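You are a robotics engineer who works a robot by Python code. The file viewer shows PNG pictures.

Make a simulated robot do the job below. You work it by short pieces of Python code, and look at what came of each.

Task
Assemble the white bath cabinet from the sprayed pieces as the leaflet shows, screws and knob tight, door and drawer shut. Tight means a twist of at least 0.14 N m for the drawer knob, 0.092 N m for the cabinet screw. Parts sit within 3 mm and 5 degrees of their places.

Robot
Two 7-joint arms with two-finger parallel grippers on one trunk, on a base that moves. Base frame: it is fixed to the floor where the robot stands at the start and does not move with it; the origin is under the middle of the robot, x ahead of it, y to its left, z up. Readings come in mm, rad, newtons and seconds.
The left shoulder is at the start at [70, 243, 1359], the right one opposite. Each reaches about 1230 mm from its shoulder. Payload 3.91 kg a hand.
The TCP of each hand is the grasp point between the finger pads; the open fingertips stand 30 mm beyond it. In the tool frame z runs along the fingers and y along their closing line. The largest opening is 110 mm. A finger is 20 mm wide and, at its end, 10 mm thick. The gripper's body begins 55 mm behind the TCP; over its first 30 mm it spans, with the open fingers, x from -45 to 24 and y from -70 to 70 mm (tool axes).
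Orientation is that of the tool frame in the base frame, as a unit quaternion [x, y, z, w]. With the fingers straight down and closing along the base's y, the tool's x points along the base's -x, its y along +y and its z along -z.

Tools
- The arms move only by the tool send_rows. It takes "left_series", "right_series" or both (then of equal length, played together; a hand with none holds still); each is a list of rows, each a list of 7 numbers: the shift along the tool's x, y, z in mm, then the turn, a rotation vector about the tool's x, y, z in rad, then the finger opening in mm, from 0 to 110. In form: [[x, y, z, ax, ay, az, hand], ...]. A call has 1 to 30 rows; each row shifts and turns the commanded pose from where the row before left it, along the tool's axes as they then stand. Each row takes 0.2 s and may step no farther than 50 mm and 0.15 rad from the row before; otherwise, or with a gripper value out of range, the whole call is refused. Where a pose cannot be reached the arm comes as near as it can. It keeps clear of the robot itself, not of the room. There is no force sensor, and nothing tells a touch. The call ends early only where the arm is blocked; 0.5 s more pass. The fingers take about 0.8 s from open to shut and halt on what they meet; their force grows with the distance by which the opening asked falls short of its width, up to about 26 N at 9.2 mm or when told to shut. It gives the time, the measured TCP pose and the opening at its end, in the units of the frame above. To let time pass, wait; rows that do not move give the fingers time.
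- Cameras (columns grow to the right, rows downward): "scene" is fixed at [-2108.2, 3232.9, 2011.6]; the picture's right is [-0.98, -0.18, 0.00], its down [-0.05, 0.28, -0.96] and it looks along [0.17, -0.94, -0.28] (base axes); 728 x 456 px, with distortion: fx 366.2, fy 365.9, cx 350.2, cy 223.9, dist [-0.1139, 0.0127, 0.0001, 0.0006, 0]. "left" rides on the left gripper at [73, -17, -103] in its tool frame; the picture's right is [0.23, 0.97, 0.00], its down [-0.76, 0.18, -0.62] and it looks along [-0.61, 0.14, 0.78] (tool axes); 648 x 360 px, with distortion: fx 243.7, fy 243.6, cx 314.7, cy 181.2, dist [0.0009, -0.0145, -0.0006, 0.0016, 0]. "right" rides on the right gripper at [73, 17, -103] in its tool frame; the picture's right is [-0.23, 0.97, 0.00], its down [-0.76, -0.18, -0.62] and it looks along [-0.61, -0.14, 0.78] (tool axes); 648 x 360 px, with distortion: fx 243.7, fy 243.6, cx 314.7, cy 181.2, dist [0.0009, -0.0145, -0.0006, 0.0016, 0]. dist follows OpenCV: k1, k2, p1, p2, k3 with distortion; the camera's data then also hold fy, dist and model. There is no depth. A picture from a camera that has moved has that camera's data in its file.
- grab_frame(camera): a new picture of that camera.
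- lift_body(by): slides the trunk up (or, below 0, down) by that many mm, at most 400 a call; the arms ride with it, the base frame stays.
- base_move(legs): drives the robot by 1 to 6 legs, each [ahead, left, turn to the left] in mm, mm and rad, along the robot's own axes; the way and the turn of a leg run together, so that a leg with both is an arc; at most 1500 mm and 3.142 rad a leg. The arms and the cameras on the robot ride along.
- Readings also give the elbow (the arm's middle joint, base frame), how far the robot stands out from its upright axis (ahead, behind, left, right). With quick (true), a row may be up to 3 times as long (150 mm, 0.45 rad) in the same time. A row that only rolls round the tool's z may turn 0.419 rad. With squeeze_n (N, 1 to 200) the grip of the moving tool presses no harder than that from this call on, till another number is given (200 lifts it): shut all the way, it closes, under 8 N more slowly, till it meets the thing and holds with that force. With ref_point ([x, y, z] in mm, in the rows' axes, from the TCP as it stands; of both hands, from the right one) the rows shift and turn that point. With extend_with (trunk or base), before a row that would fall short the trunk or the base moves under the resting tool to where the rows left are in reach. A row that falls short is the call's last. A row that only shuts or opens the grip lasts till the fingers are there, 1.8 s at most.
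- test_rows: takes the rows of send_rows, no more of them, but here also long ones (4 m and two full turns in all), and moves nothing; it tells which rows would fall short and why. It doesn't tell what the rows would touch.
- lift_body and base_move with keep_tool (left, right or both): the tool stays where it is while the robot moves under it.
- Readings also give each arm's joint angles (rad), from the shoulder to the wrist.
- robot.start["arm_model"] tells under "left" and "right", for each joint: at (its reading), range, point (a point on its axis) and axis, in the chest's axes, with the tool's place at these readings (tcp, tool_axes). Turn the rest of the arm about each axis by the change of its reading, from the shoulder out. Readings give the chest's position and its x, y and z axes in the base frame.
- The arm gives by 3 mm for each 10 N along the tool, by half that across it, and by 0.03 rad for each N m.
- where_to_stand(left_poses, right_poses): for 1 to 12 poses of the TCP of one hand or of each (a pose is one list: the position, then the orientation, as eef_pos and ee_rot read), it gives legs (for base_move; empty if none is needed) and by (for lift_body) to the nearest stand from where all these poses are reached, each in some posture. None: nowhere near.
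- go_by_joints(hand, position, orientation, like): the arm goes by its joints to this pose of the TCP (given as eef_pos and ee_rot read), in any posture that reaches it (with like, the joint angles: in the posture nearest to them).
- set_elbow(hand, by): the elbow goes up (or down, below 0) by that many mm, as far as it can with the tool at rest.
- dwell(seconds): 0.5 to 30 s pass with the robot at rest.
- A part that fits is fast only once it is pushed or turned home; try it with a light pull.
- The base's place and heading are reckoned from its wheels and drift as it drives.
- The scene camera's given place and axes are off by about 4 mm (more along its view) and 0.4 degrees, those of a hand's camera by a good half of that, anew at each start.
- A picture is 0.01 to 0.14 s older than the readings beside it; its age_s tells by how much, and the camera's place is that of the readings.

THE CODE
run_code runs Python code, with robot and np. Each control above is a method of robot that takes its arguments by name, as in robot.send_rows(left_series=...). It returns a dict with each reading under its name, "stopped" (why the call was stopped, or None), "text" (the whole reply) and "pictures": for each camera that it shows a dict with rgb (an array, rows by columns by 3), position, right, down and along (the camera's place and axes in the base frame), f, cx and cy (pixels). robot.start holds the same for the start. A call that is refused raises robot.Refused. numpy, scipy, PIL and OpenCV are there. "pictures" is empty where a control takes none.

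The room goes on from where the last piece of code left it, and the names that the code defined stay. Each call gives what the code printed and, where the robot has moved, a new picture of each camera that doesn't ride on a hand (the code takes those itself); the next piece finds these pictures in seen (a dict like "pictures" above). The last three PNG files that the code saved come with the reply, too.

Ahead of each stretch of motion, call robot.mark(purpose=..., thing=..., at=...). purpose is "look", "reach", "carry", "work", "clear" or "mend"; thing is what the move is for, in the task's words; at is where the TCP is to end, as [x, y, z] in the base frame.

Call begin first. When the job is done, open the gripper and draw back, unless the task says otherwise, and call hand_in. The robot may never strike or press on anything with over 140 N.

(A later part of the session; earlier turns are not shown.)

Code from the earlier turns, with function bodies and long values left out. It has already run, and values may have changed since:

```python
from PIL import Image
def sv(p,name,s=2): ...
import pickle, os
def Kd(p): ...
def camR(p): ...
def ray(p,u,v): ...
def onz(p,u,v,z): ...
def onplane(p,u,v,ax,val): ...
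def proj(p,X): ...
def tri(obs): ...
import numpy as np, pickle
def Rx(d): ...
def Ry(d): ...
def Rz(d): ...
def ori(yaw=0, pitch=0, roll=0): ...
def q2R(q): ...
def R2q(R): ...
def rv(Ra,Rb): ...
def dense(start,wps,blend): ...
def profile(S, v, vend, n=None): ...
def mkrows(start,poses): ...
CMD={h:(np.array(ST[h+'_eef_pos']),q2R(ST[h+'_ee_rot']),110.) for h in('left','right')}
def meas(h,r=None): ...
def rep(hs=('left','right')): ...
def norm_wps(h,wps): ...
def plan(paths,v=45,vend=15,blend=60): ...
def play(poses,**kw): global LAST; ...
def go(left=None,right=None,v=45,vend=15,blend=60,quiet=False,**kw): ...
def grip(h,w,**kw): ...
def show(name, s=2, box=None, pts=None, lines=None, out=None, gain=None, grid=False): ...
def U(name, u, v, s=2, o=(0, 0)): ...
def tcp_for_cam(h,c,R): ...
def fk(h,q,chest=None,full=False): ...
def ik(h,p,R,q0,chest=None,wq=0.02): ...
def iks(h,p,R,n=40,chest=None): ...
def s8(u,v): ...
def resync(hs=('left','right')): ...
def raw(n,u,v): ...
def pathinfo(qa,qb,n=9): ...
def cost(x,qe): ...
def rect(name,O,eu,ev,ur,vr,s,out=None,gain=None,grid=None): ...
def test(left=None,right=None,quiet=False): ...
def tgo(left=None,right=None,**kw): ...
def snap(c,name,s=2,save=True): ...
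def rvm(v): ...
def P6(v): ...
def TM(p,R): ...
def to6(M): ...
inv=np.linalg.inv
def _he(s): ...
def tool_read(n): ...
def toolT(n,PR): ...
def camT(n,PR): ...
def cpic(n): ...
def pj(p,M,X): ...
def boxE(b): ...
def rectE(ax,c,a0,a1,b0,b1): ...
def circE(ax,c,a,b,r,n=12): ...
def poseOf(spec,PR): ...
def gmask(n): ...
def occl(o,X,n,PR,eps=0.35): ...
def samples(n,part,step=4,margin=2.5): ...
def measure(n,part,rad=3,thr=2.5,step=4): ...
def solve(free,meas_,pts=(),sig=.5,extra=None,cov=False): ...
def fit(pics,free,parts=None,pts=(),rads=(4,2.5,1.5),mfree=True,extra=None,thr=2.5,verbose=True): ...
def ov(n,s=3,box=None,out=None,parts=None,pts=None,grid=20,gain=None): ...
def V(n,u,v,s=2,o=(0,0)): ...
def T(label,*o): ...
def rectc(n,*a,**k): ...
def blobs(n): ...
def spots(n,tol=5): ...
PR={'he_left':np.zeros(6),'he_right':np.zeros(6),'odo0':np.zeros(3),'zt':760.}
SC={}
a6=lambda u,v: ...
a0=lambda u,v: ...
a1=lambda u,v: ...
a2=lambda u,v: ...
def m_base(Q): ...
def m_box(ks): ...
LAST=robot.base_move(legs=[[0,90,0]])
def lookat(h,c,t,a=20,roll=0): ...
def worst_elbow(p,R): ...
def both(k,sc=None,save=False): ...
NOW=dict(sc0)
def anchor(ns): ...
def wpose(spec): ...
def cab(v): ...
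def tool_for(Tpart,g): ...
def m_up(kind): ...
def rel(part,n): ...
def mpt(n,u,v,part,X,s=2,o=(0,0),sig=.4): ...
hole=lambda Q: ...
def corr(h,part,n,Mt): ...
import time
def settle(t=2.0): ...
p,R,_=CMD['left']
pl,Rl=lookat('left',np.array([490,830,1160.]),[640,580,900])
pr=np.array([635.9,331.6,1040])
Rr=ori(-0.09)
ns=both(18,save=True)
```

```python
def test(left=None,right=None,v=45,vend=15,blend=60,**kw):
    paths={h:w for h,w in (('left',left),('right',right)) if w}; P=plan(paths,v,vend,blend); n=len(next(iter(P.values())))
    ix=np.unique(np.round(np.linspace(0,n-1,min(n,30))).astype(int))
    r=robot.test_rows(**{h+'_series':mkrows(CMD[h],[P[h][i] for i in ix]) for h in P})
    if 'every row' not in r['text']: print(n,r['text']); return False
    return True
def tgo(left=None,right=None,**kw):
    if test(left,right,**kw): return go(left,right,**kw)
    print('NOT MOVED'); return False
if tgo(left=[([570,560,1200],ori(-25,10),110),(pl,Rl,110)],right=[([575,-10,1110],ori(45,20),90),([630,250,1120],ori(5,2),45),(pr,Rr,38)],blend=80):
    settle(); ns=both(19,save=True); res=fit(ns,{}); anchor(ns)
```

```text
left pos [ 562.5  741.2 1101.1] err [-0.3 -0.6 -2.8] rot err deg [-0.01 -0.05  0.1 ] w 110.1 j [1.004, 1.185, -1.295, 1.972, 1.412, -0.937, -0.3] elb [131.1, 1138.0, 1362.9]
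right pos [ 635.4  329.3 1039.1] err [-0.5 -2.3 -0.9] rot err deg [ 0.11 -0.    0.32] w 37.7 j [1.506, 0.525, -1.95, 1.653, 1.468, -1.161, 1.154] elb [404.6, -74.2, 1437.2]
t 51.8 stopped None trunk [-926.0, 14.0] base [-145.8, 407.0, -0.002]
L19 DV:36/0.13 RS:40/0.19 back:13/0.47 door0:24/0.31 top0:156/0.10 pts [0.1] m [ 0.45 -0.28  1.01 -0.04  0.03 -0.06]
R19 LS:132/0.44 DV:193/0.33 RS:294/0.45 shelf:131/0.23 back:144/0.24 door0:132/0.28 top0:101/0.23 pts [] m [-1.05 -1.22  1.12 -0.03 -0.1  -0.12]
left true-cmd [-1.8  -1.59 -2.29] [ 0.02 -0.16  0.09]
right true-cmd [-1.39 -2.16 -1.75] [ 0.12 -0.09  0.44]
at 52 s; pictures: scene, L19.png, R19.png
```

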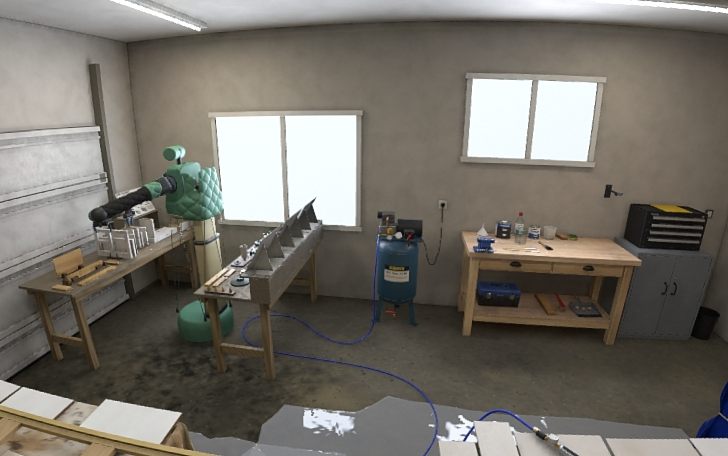

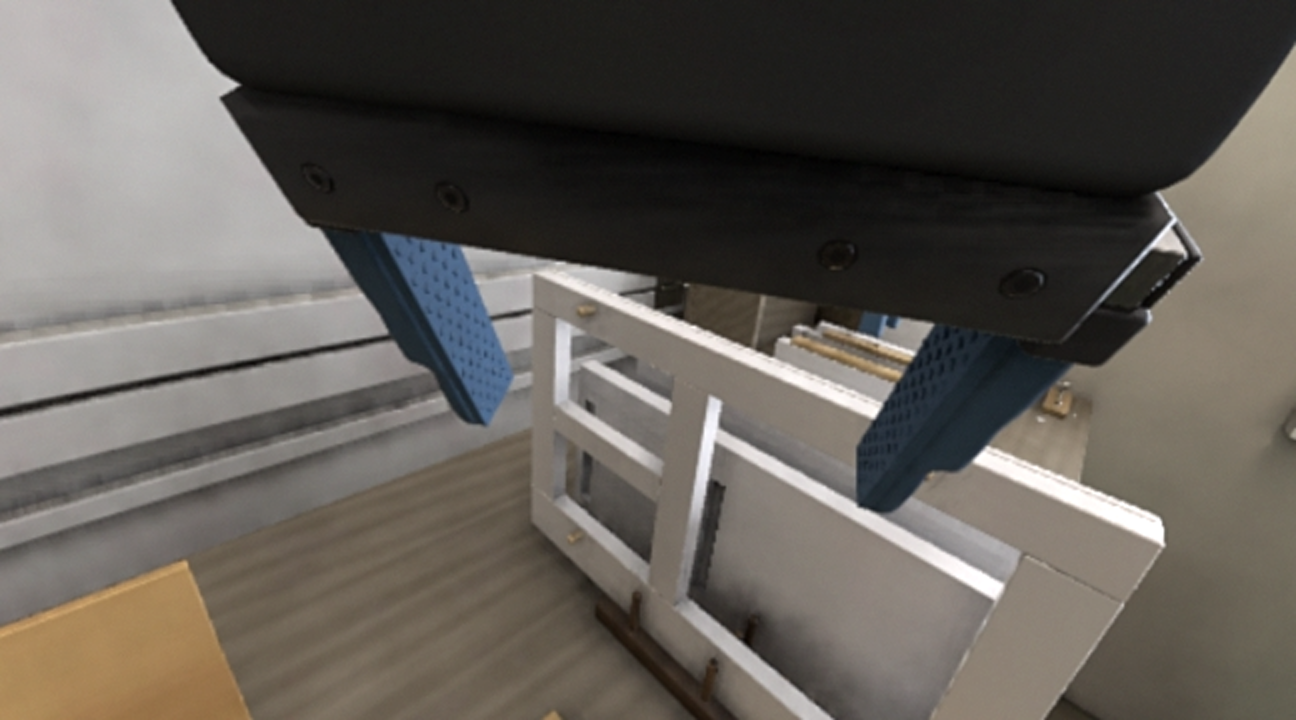

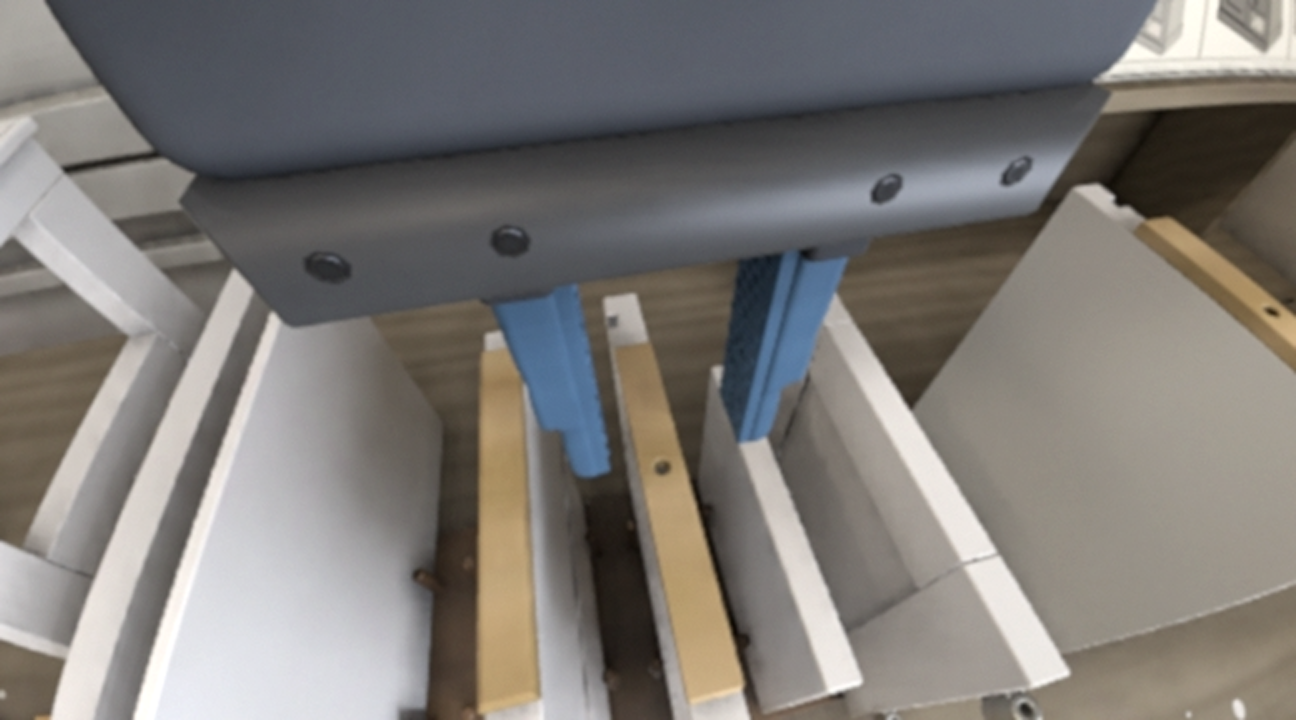

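```python
p=np.array([635.9,331.6,970]);R=ori(-0.09)
robot.mark(purpose='reach',thing='right side panel',at=p.tolist())
go(right=[(p+[0,0,45],R,36),(p,R,36)],v=30,vend=8,quiet=True); grip('right',0); settle()
NOW['RS']=('held','right','gRS'); PR['gRS']=np.array([84.9,0,184.7,0,180,0.])
snap('right','R20');SC['R20']=dict(NOW,RS=('tool','R20','gRS'));spots('R20')
fit(['R20'],{},parts=['DV','shelf','back','door0','top0'])
PR['gRS']=to6(inv(toolT('R20',PR))@P6(PR['RS0']));print(PR['gRS'])
if PR['gRS'][4]<0: PR['gRS'][3:]=PR['gRS'][3:]*(1-360/np.linalg.norm(PR['gRS'][3:]))
ov('R20',5,(200,120,440,360),'a.png');
```

```text
right pos [635.2 332.6 970.3] err [-0.7  1.   0.3] rot err deg [ 0.11  0.34 -0.02] w 15.0 j [1.435, 0.489, -1.981, 1.574, 1.433, -1.096, 1.147] elb [408.7, -55.3, 1396.0]
t 54.0 stopped None trunk [-926.0, 14.0] base [-145.8, 407.0, -0.002]
R20 DV:235/0.48 shelf:106/0.31 back:83/0.34 door0:184/0.31 top0:29/0.16 pts [0.4] m [-0.77 -1.97  0.89  0.17 -0.03 -0.01]
[ 84.163  -0.221 185.912   0.097 179.801  -0.094]
at 54 s; pictures: scene, R20.png, a.png
```

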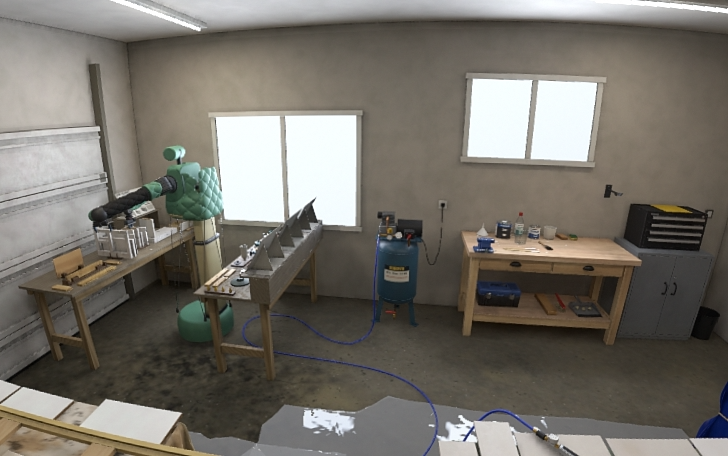

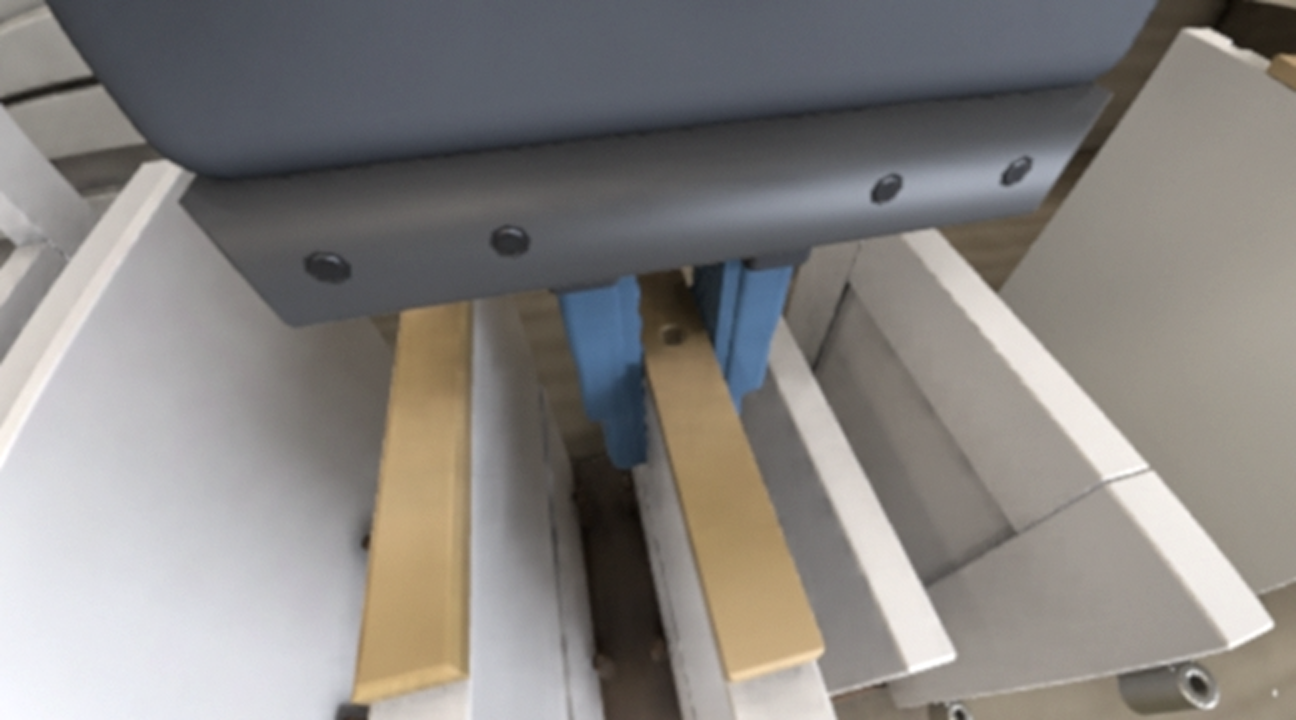

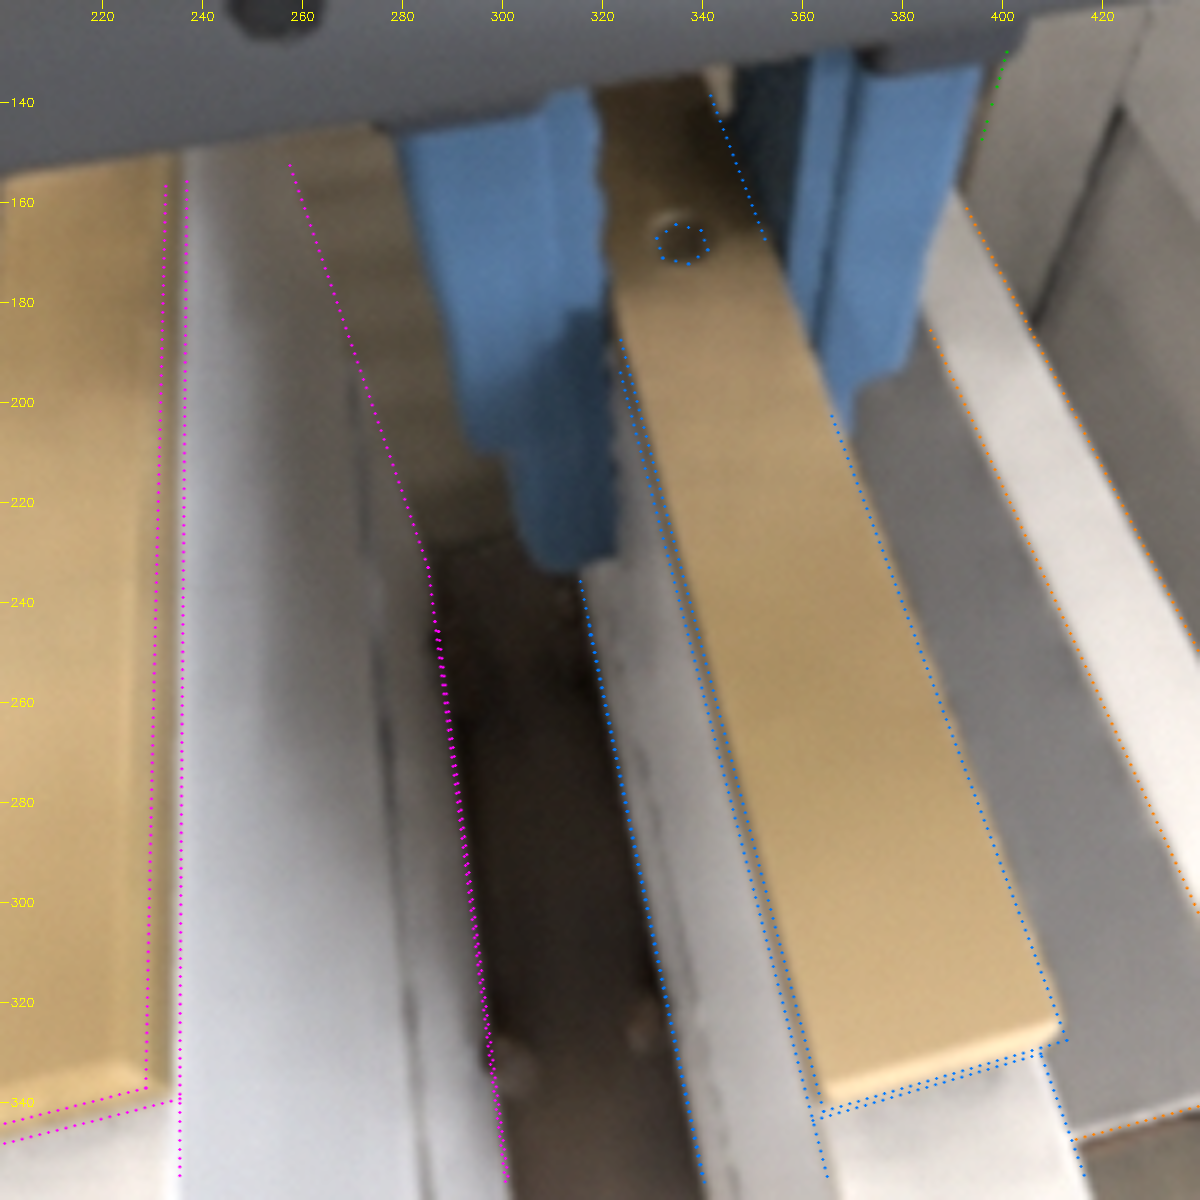

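```python
def one(h,k,save=False):
    n=('L%s' if h=='left' else 'R%s')%k; snap(h,n,save=save); SC[n]={}
    for part,sp in NOW.items():
        if isinstance(sp,tuple) and sp[0]=='held':
            if sp[1]==h: SC[n][part]=('tool',n,sp[2])
        else: SC[n][part]=sp
    PR['m_'+n]=np.zeros(6); spots(n,4); return n
res=fit(['R20'],dict(gRS=[.5,.3,.5,.1,.15,.1]),rads=(2,1.5))
p0,R_,_=CMD['right']; p1,R1=tool_for(cab([0,-179.6,11]),'gRS'); print(p1,worst_elbow(p1,R1),worst_elbow(p1+[0,0,270],R1))
robot.mark(purpose='carry',thing='right side panel',at=(p1-[0,0,11]).tolist())
tgo(right=[(p0+[0,0,300],R_),([p1[0],-40,p0[2]+300],R1),([p1[0],p1[1],p1[2]+110],R1),(p1,R1)],blend=80,vend=6)
settle(); n=one('right',21,True); res=fit([n],dict(gRS=[.3,.3,.3,.1,.1,.1],cLS=[.3,.3,0,.5,.2,.1]),rads=(4,2,1.5)); print(rel('RS',n)); ov(n,3,(0,100,480,360),'a.png');
```

```text
R20 LS:67/0.28 DV:225/0.46 RS:211/0.32 shelf:106/0.47 back:82/0.29 door0:185/0.48 top0:30/0.19 pts [0.1] m [-0.77 -2.13  1.08  0.03  0.15 -0.11]
  gRS [ 83.88  -0.28 186.14   0.04 179.81  -0.16] +- [0.35 0.12 0.25 0.08 0.1  0.05]
[ 630.88  -252.092 1010.375] (-309, 867) (-334, 820)
right pos [ 629.1 -249.9 1012. ] err [-1.8  2.2  1.6] rot err deg [ 0.1   0.15 -0.14] w 15.0 j [1.497, 1.127, -2.002, 1.363, 1.648, -1.075, 0.225] elb [180.3, -307.9, 1441.2]
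t 60.3 stopped None trunk [-926.0, 14.0] base [-145.8, 407.0, -0.002]
R21 base:122/0.15 LS:17/0.14 RS:190/0.33 pts [0.2, 0.0] m [ 0.16 -0.8   0.68  0.09  0.08  0.18]
  gRS [ 83.76  -0.42 186.32  -0.08 179.8    0.  ] +- [0.22 0.12 0.19 0.09 0.06 0.05]
  cLS [ -0.21 179.91  -0.7   -0.07  -0.02   0.04] +- [0.24 0.29 0.47 0.19 0.1 ]
[  -3.401 -176.822   12.753   -0.049    0.228   -0.371]
at 60 s; pictures: scene, R21.png, a.png
```

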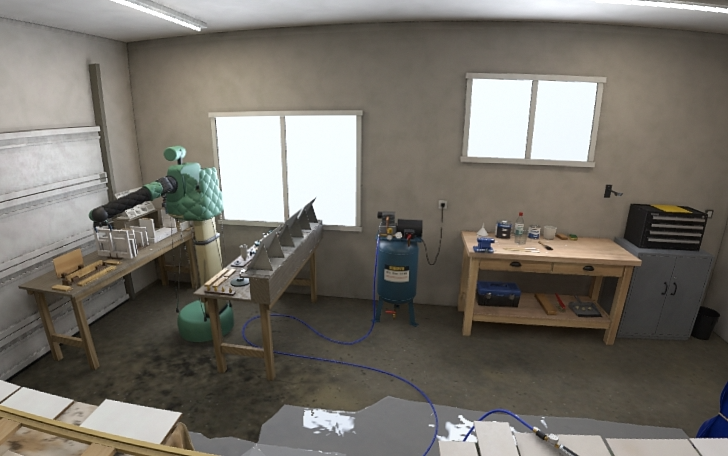

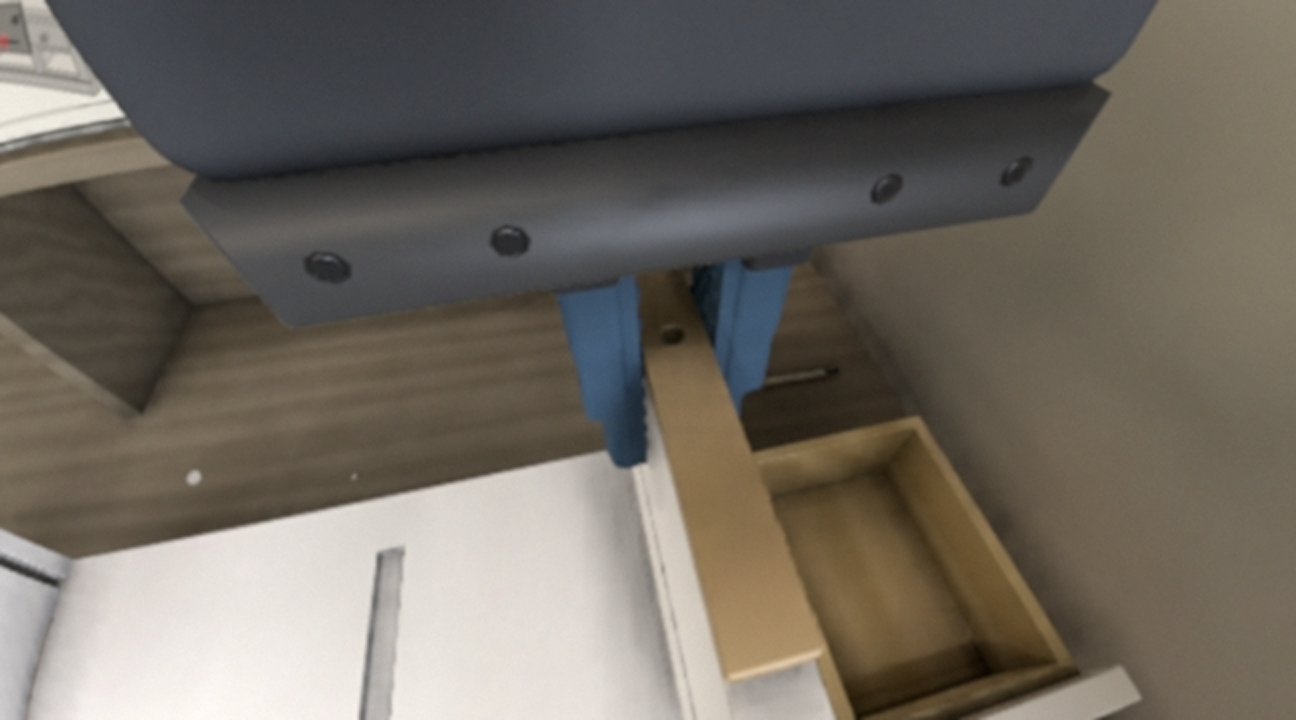

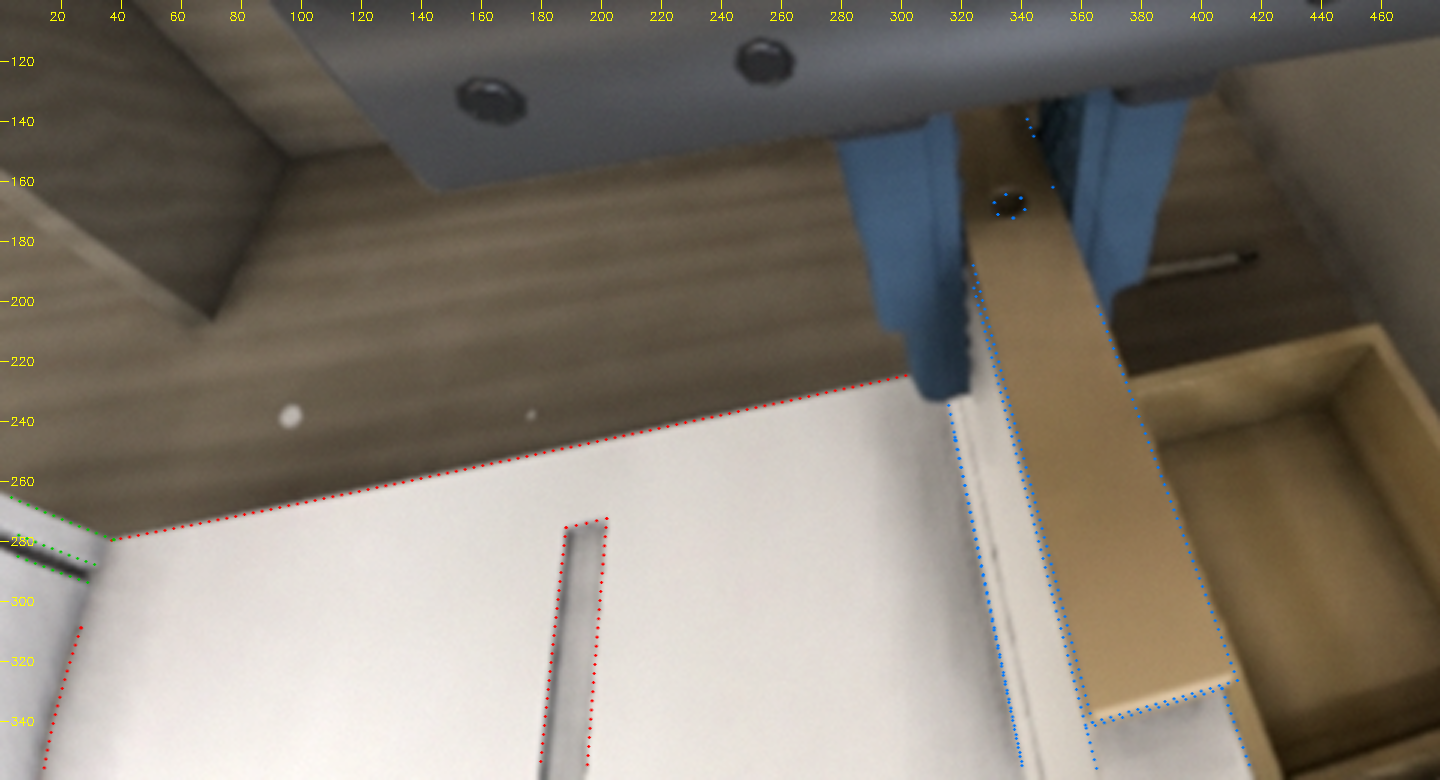

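```python
p,R=corr('right','RS',n,cab([0,-179.7,8.5]))
go(right=[(p,R)],v=4,vend=2)
settle(); n=one('right',22); res=fit([n],dict(gRS=[.2,.2,.2,.1,.05,.1]),rads=(3,2,1.5)); print(rel('RS',n)); ov(n,6,(260,200,440,360),'a.png');
```

```text
right pos [ 632.2 -253.  1008.7] err [-1.4  1.6  2.2] rot err deg [ 0.17  0.38 -0.39] w 15.0 j [1.491, 1.122, -1.998, 1.347, 1.653, -1.072, 0.213] elb [184.1, -308.7, 1438.7]
t 61.3 stopped None trunk [-926.0, 14.0] base [-145.8, 407.0, -0.002]
R22 base:145/0.24 LS:16/0.20 RS:191/0.26 pts [0.4] m [ 0.33  0.51  1.79 -0.17  0.06  0.09]
  gRS [ 83.73  -0.56 186.27  -0.17 179.78   0.06] +- [0.13 0.11 0.15 0.08 0.04 0.05]
[   0.247 -178.926    7.684    0.075    0.129   -0.369]
at 61 s; pictures: scene, a.png
```

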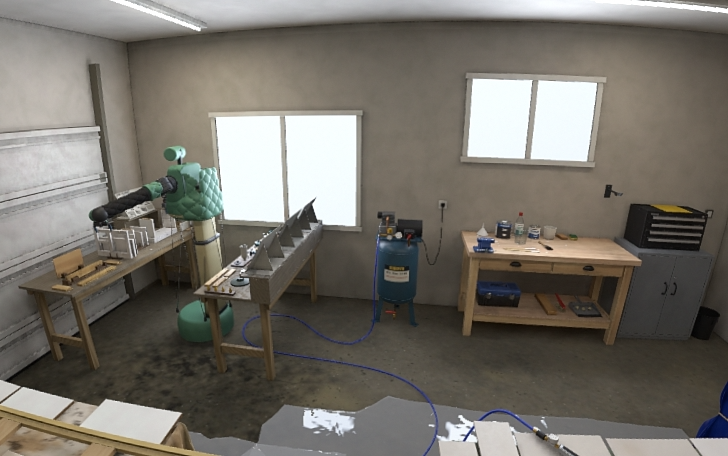

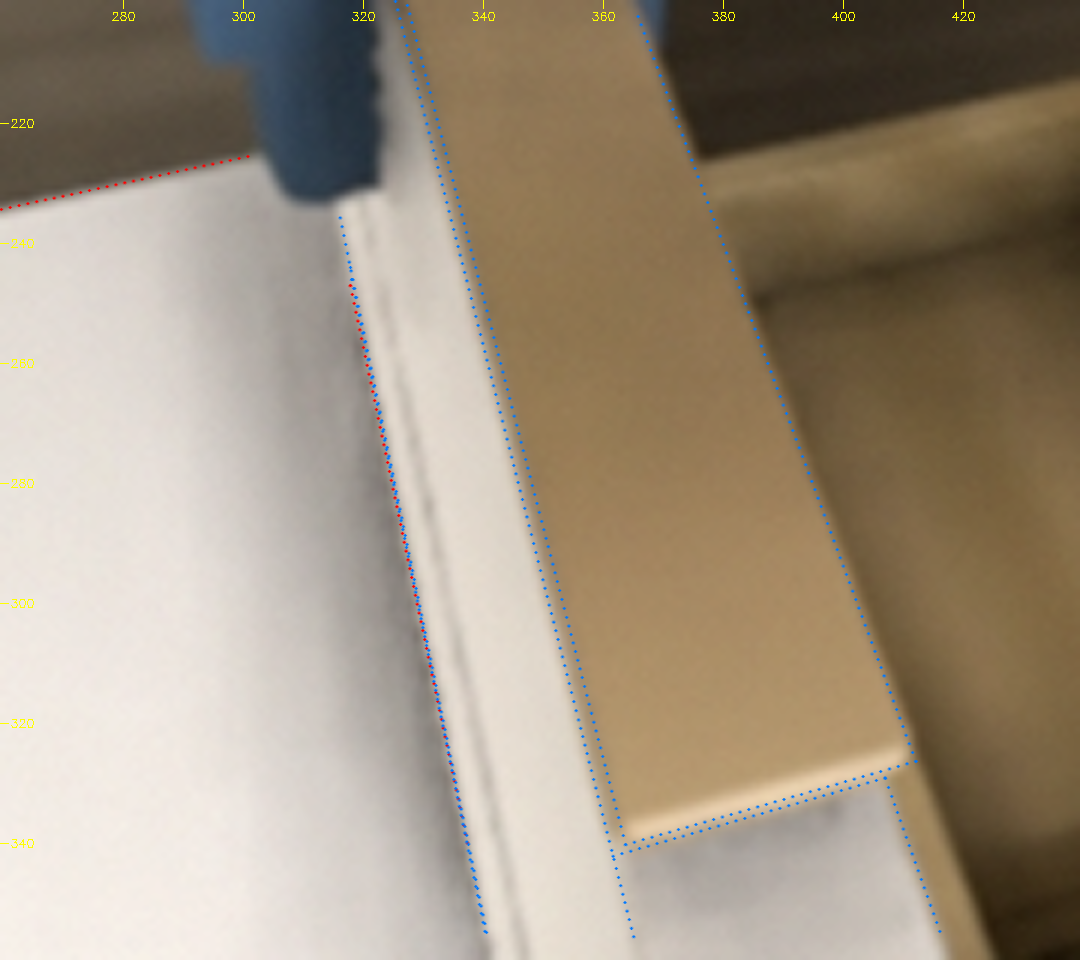

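```python
p,R,_=CMD['right']; p=p+[-.2,-.3,0]; R=Rz(.15)@R
robot.mark(purpose='work',thing='right side panel',at=(p-[0,0,9]).tolist())
play({'right':[(p-[0,0,d],R,0) for d in (1,3,5,7.5,10,12)]});rep(['right'])
settle(); n=one('right',23); res=fit([n],dict(gRS=[.2,.2,.5,.1,.05,.1]),rads=(4,3,2,1.5)); print(rel('RS',n)); ov(n,3,(0,100,480,360),'a.png');
```

```text
right pos [ 631.1 -251.6  998.3] err [-2.3  3.3  3.8] rot err deg [-0.18  0.26 -0.32] w 15.0 j [1.473, 1.114, -1.997, 1.337, 1.649, -1.061, 0.206] elb [186.9, -305.7, 1437.1]
t 62.8 stopped None trunk [-926.0, 14.0] base [-145.8, 407.0, -0.002]
R23 base:154/0.19 LS:12/0.16 RS:126/0.44 pts [0.3, 0.3] m [-0.13 -0.24  0.75  0.04  0.06  0.12]
  gRS [ 83.7   -0.52 186.45  -0.22 179.78   0.09] +- [0.13 0.15 0.22 0.09 0.04 0.07]
[  -0.834 -179.418   -1.168   -0.184    0.082   -0.029]
at 63 s; pictures: scene, a.png
```

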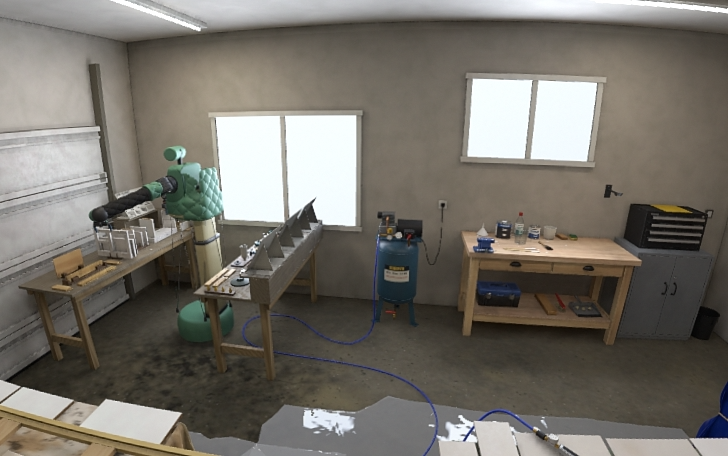

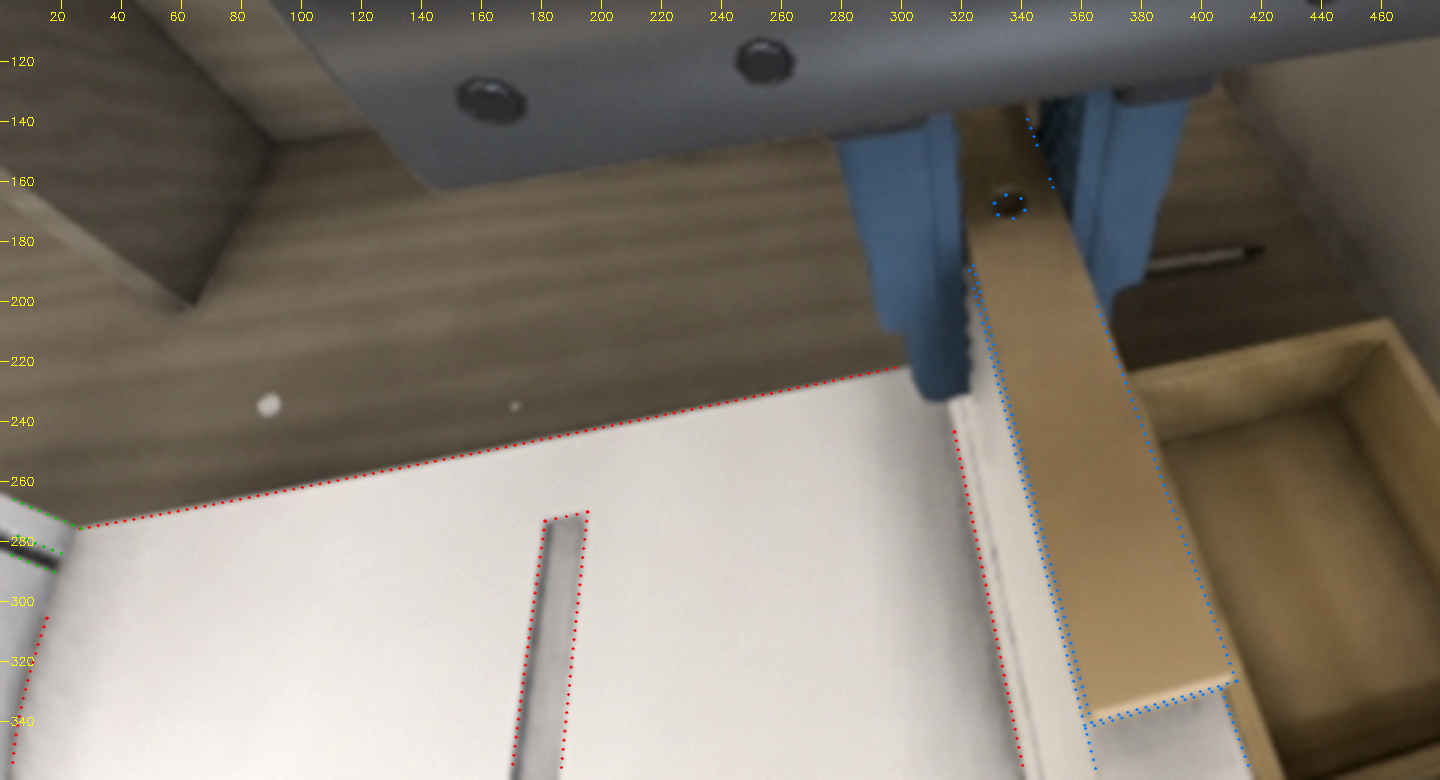

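```python
p,R,_=CMD['right']
robot.mark(purpose='clear',thing='right side panel',at=(p+[0,0,100]).tolist())
play({'right':[(p+[0,0,1.5],R,0),(p+[0,0,1.5],R,45),(p+[0,0,1.5],R,45)]})
PR['cRS']=np.array([-.5,-179.6,-.7,0,0,0]); NOW['RS']=('on','base0','cRS')
pr=np.array([635.7,383.7,1040]);Rr=ori(-0.06)
robot.mark(purpose='reach',thing='divider',at=pr.tolist())
tgo(right=[(p+[0,0,125],R,45),([632,240,1115],Rr,45),(pr+[0,0,50],Rr,38),(pr,Rr,38)],blend=50)
settle(); n=one('right',24,True); res=fit([n],dict(cLS=[.3,.3,0,.5,.2,.1])); anchor([n])
```

```text
right pos [ 635.3  382.6 1043.3] err [-0.4 -1.1  3.3] rot err deg [ 0.11 -0.23 -0.28] w 37.8 j [1.496, 0.447, -1.925, 1.621, 1.468, -1.182, 1.213] elb [422.1, -36.4, 1430.2]
t 69.2 stopped None trunk [-926.0, 14.0] base [-145.8, 407.0, -0.002]
R24 LS:84/0.29 DV:235/0.29 shelf:148/0.16 back:149/0.14 door0:165/0.16 top0:97/0.16 pts [0.2, 0.3] m [ 0.37 -0.21  0.07 -0.01 -0.13 -0.03]
  cLS [ -0.32 180.01  -0.7    0.12  -0.3    0.09] +- [0.18 0.29 0.18 0.11 0.09]
right true-cmd [-0.53 -0.45  2.13] [ 0.06 -0.22 -0.34]
at 69 s; pictures: scene, R24.png
```

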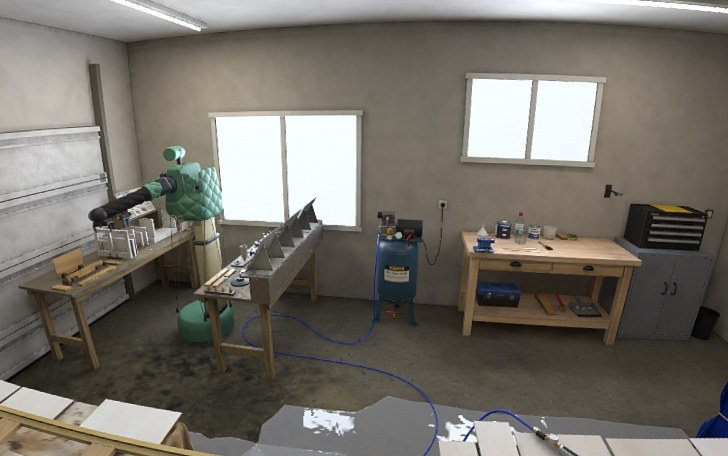

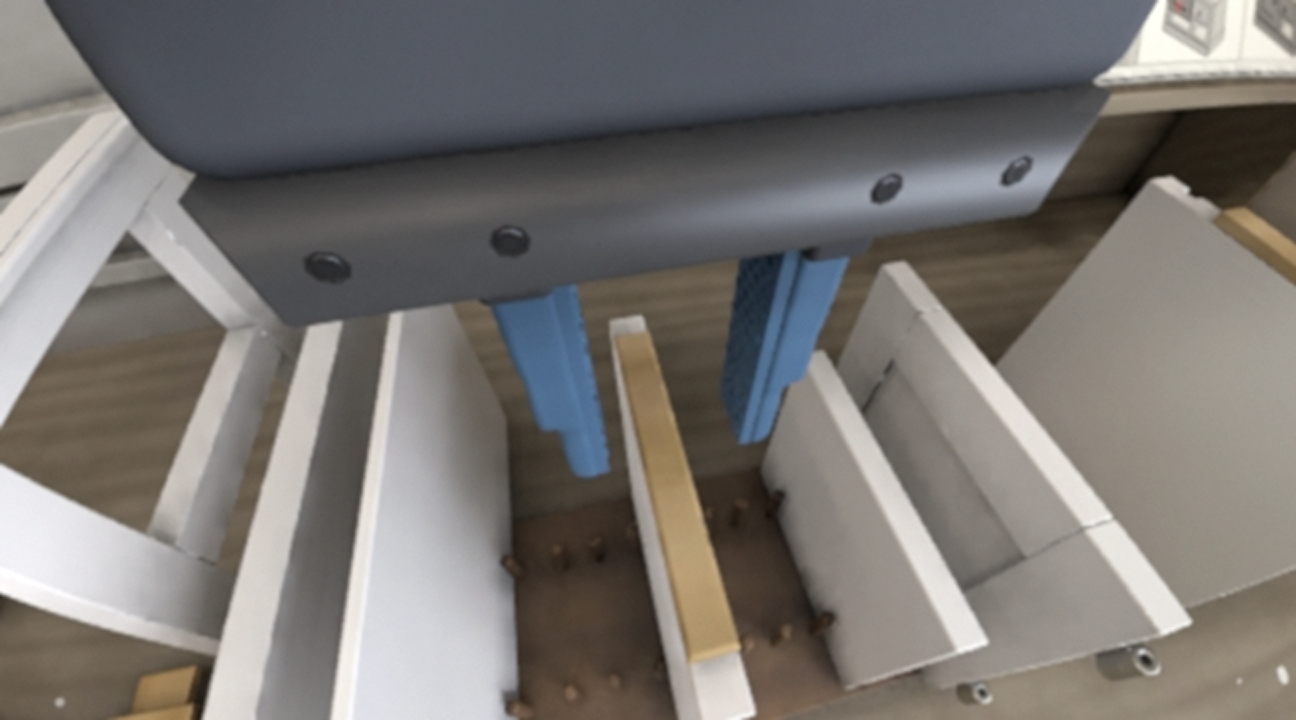

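```python
p=np.array([635.7,383.7,970]);R=ori(-0.06)
robot.mark(purpose='reach',thing='divider',at=p.tolist())
go(right=[(p+[0,0,45],R,36),(p,R,36)],v=30,vend=8,quiet=True); grip('right',0); settle()
NOW['DV']=('held','right','gDV'); PR['gDV']=np.array([74.8,0,184.7,0,180,0.])
def g180(M):
    v=to6(M)
    if v[4]<0: v[3:]=v[3:]*(1-360/np.linalg.norm(v[3:]))
    return v
n=one('right',25); fit([n],{},parts=['shelf','back','door0','top0','LS'])
PR['gDV']=g180(inv(toolT(n,PR))@P6(PR['DV0']));print(PR['gDV']); g_=PR['gDV'].copy()
res=fit([n],dict(gDV=[.3,.3,.3,.1,.1,.1]),rads=(2,1.5)); ov(n,5,(200,120,440,360),'a.png')
if np.abs(PR['gDV']-g_).max()<1 and 14<LAST['right_width']<16:
    p0,R_,_=CMD['right']; p1,R1=tool_for(cab([-.3,-19.9,11]),'gDV'); print(p1)
    robot.mark(purpose='carry',thing='divider',at=(p1-[0,0,11]).tolist())
    tgo(right=[(p0+[0,0,300],R_),([p1[0],p1[1],p0[2]+300],R1),(p1,R1)],blend=80,vend=6)
    settle(); n=one('right',26); res=fit([n],dict(gDV=[.3,.3,.3,.1,.1,.1],cLS=[.3,.3,0,.5,.2,.1],cRS=[.3,.3,0,.5,.2,.1]),rads=(4,2,1.5)); print(rel('DV',n)); ov(n,2,None,'b.png');
```

```text
right pos [636.7 385.9 969.7] err [ 1.   2.2 -0.3] rot err deg [-0.11  0.57  0.17] w 14.7 j [1.412, 0.405, -1.958, 1.527, 1.428, -1.119, 1.182] elb [425.1, -17.4, 1388.4]
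t 71.4 stopped None trunk [-926.0, 14.0] base [-145.8, 407.0, -0.002]
R25 LS:38/0.23 shelf:197/0.24 back:142/0.33 door0:125/0.25 top0:108/0.20 pts [] m [-0.27 -1.    0.66 -0.05 -0.07  0.05]
[ 74.964  -0.638 184.33   -0.066 179.74   -0.251]
R25 LS:38/0.23 DV:172/0.21 shelf:197/0.24 back:142/0.33 door0:125/0.25 top0:108/0.20 pts [] m [-0.27 -1.    0.66 -0.05 -0.07  0.05]
  gDV [ 74.83  -0.27 184.58  -0.12 179.8   -0.07] +- [0.22 0.12 0.22 0.09 0.06 0.05]
[ 621.728  -92.445 1008.841]
right pos [ 622.3  -90.9 1009.6] err [0.6 1.5 0.8] rot err deg [-0.07  0.37  0.1 ] w 14.7 j [1.48, 1.049, -1.974, 1.574, 1.515, -1.091, 0.545] elb [213.8, -288.5, 1439.1]
t 77.8 stopped None trunk [-926.0, 14.0] base [-145.8, 407.0, -0.002]
R26 base:112/0.36 LS:170/0.27 DV:189/0.25 RS:184/0.15 pts [0.4] m [-0.93  1.06  1.18  0.02  0.06 -0.1 ]
  gDV [ 74.85  -0.35 184.35  -0.16 179.81   0.13] +- [0.22 0.12 0.22 0.09 0.06 0.05]
  cLS [ -0.31 179.88  -0.7    0.21  -0.19   0.09] +- [0.26 0.26 0.22 0.16 0.09]
  cRS [  -0.34 -179.32   -0.7    -0.2     0.12    0.09] +- [0.19 0.27 0.16 0.1  0.08]
[  0.918 -17.461   9.772  -0.232   0.271  -0.002]
at 78 s; pictures: scene, a.png, b.png
```

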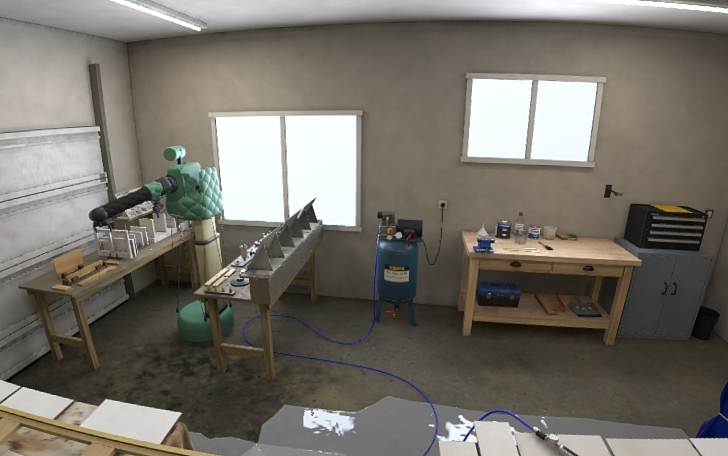

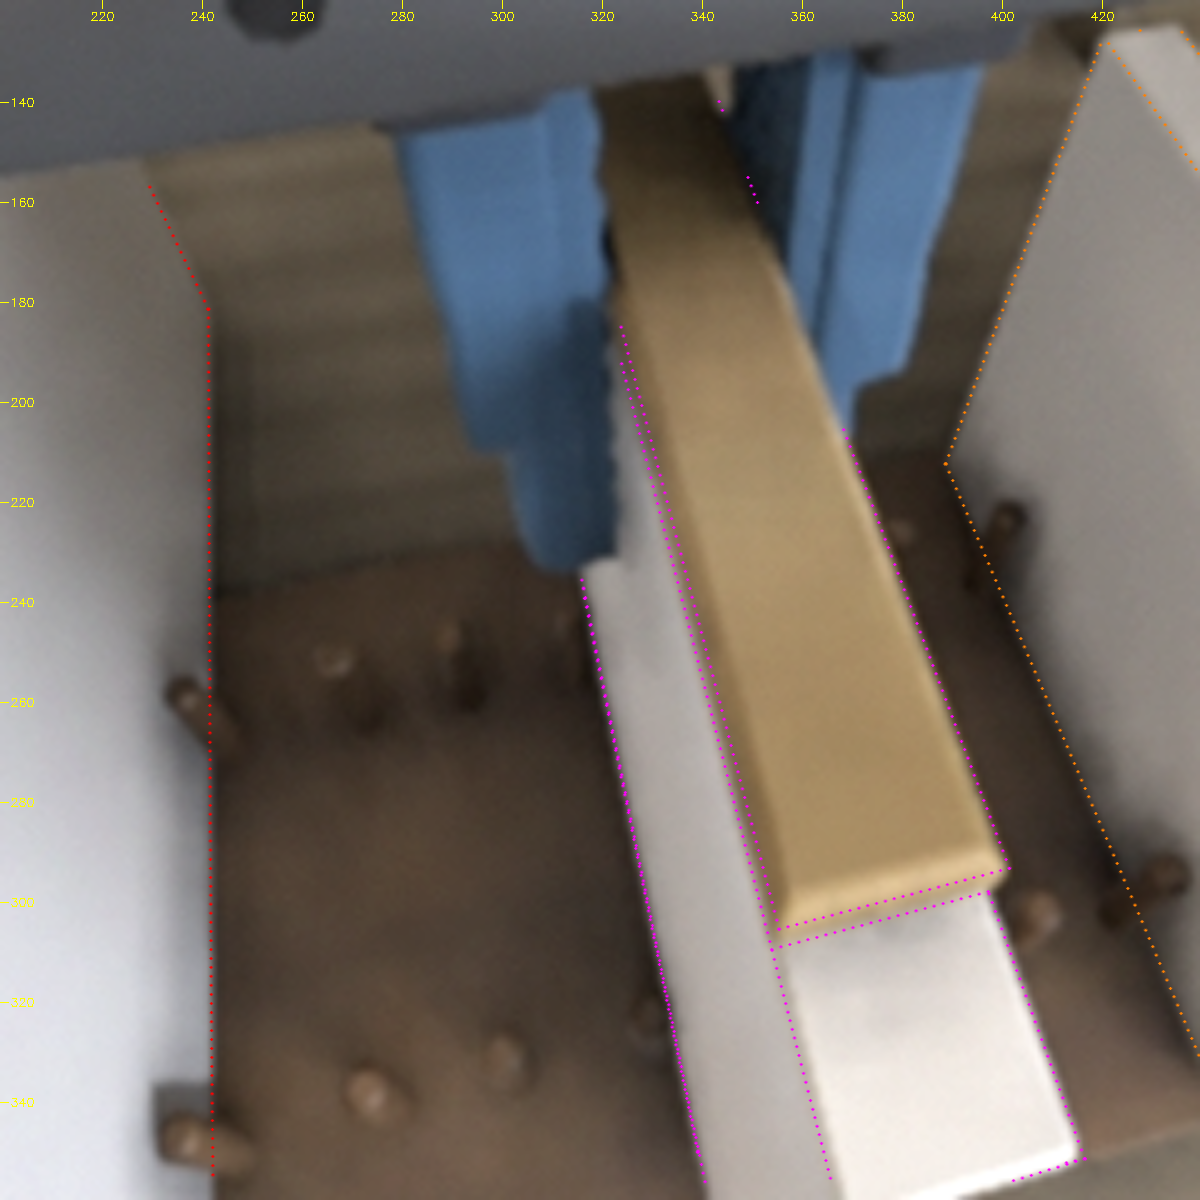

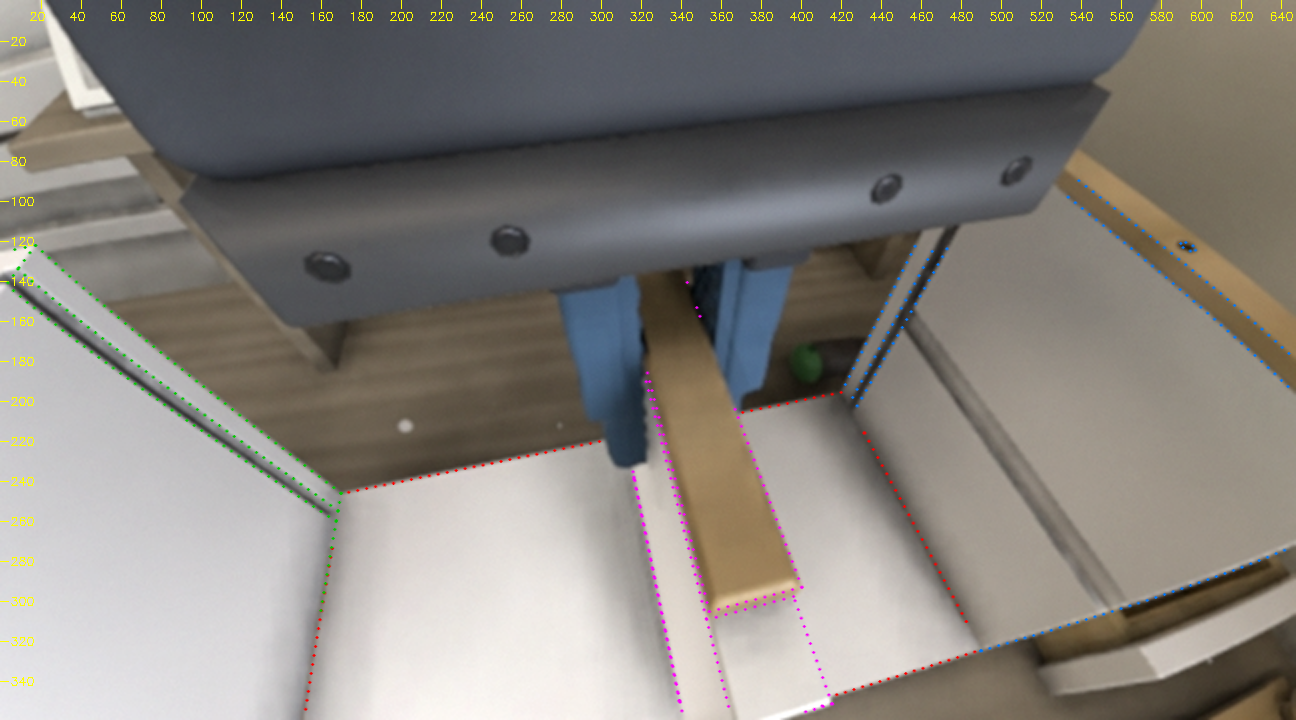

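```python
p,R=corr('right','DV',n,cab([-.2,-20.1,9]))
robot.mark(purpose='work',thing='divider',at=(p-[0,0,10]).tolist())
play({'right':[(p-[0,0,d],R,0) for d in (0,0,1,3,5.5,8,10.5,13)]});rep(['right'])
settle(); n=one('right',27); res=fit([n],dict(gDV=[.2,.2,.5,.1,.05,.1]),rads=(4,3,2,1.5)); print(rel('DV',n)); ov(n,2,None,'a.png');
```

```text
right pos [ 621.4  -92.7 1003.6] err [1.7 3.1 8.2] rot err deg [-0.53  0.41  0.1 ] w 14.7 j [1.468, 1.047, -1.97, 1.564, 1.51, -1.084, 0.539] elb [219.5, -287.4, 1435.4]
t 79.6 stopped None trunk [-926.0, 14.0] base [-145.9, 407.0, -0.002]
R27 base:143/0.34 LS:161/0.28 DV:162/0.33 RS:181/0.14 pts [0.5] m [-0.56  2.4   2.37  0.08  0.12  0.16]
  gDV [ 74.84  -0.4  183.83  -0.16 179.81   0.19] +- [0.13 0.12 0.26 0.09 0.04 0.06]
[ -0.651 -19.604   5.337  -0.543   0.198  -0.15 ]
at 80 s; pictures: scene, a.png
```

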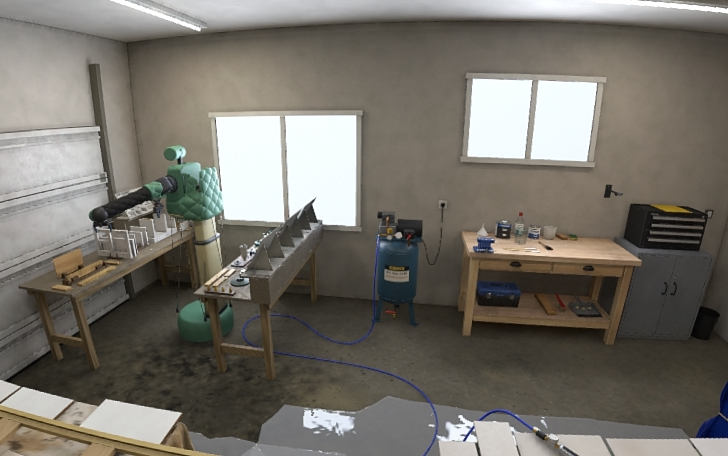

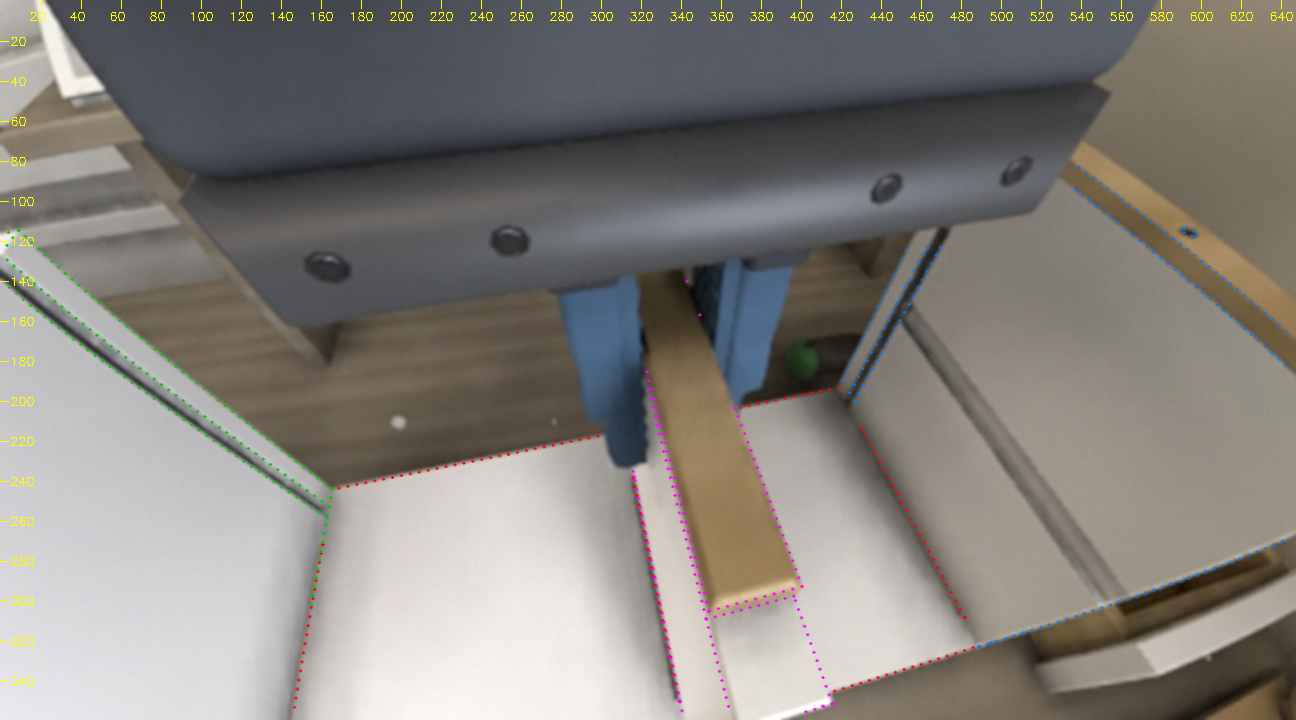

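```python
show('R26',8,(295,225,365,360),out='a.png');show('R27',8,(295,225,365,360),out='b.png');c=ov('R27',8,(295,225,365,360),'c.png')
Image.fromarray(np.hstack([np.array(Image.open('a.png')),np.array(Image.open('b.png')),c])).save('a.png'); os.remove('b.png');os.remove('c.png')
```

```text
at 80 s; pictures: a.png
```

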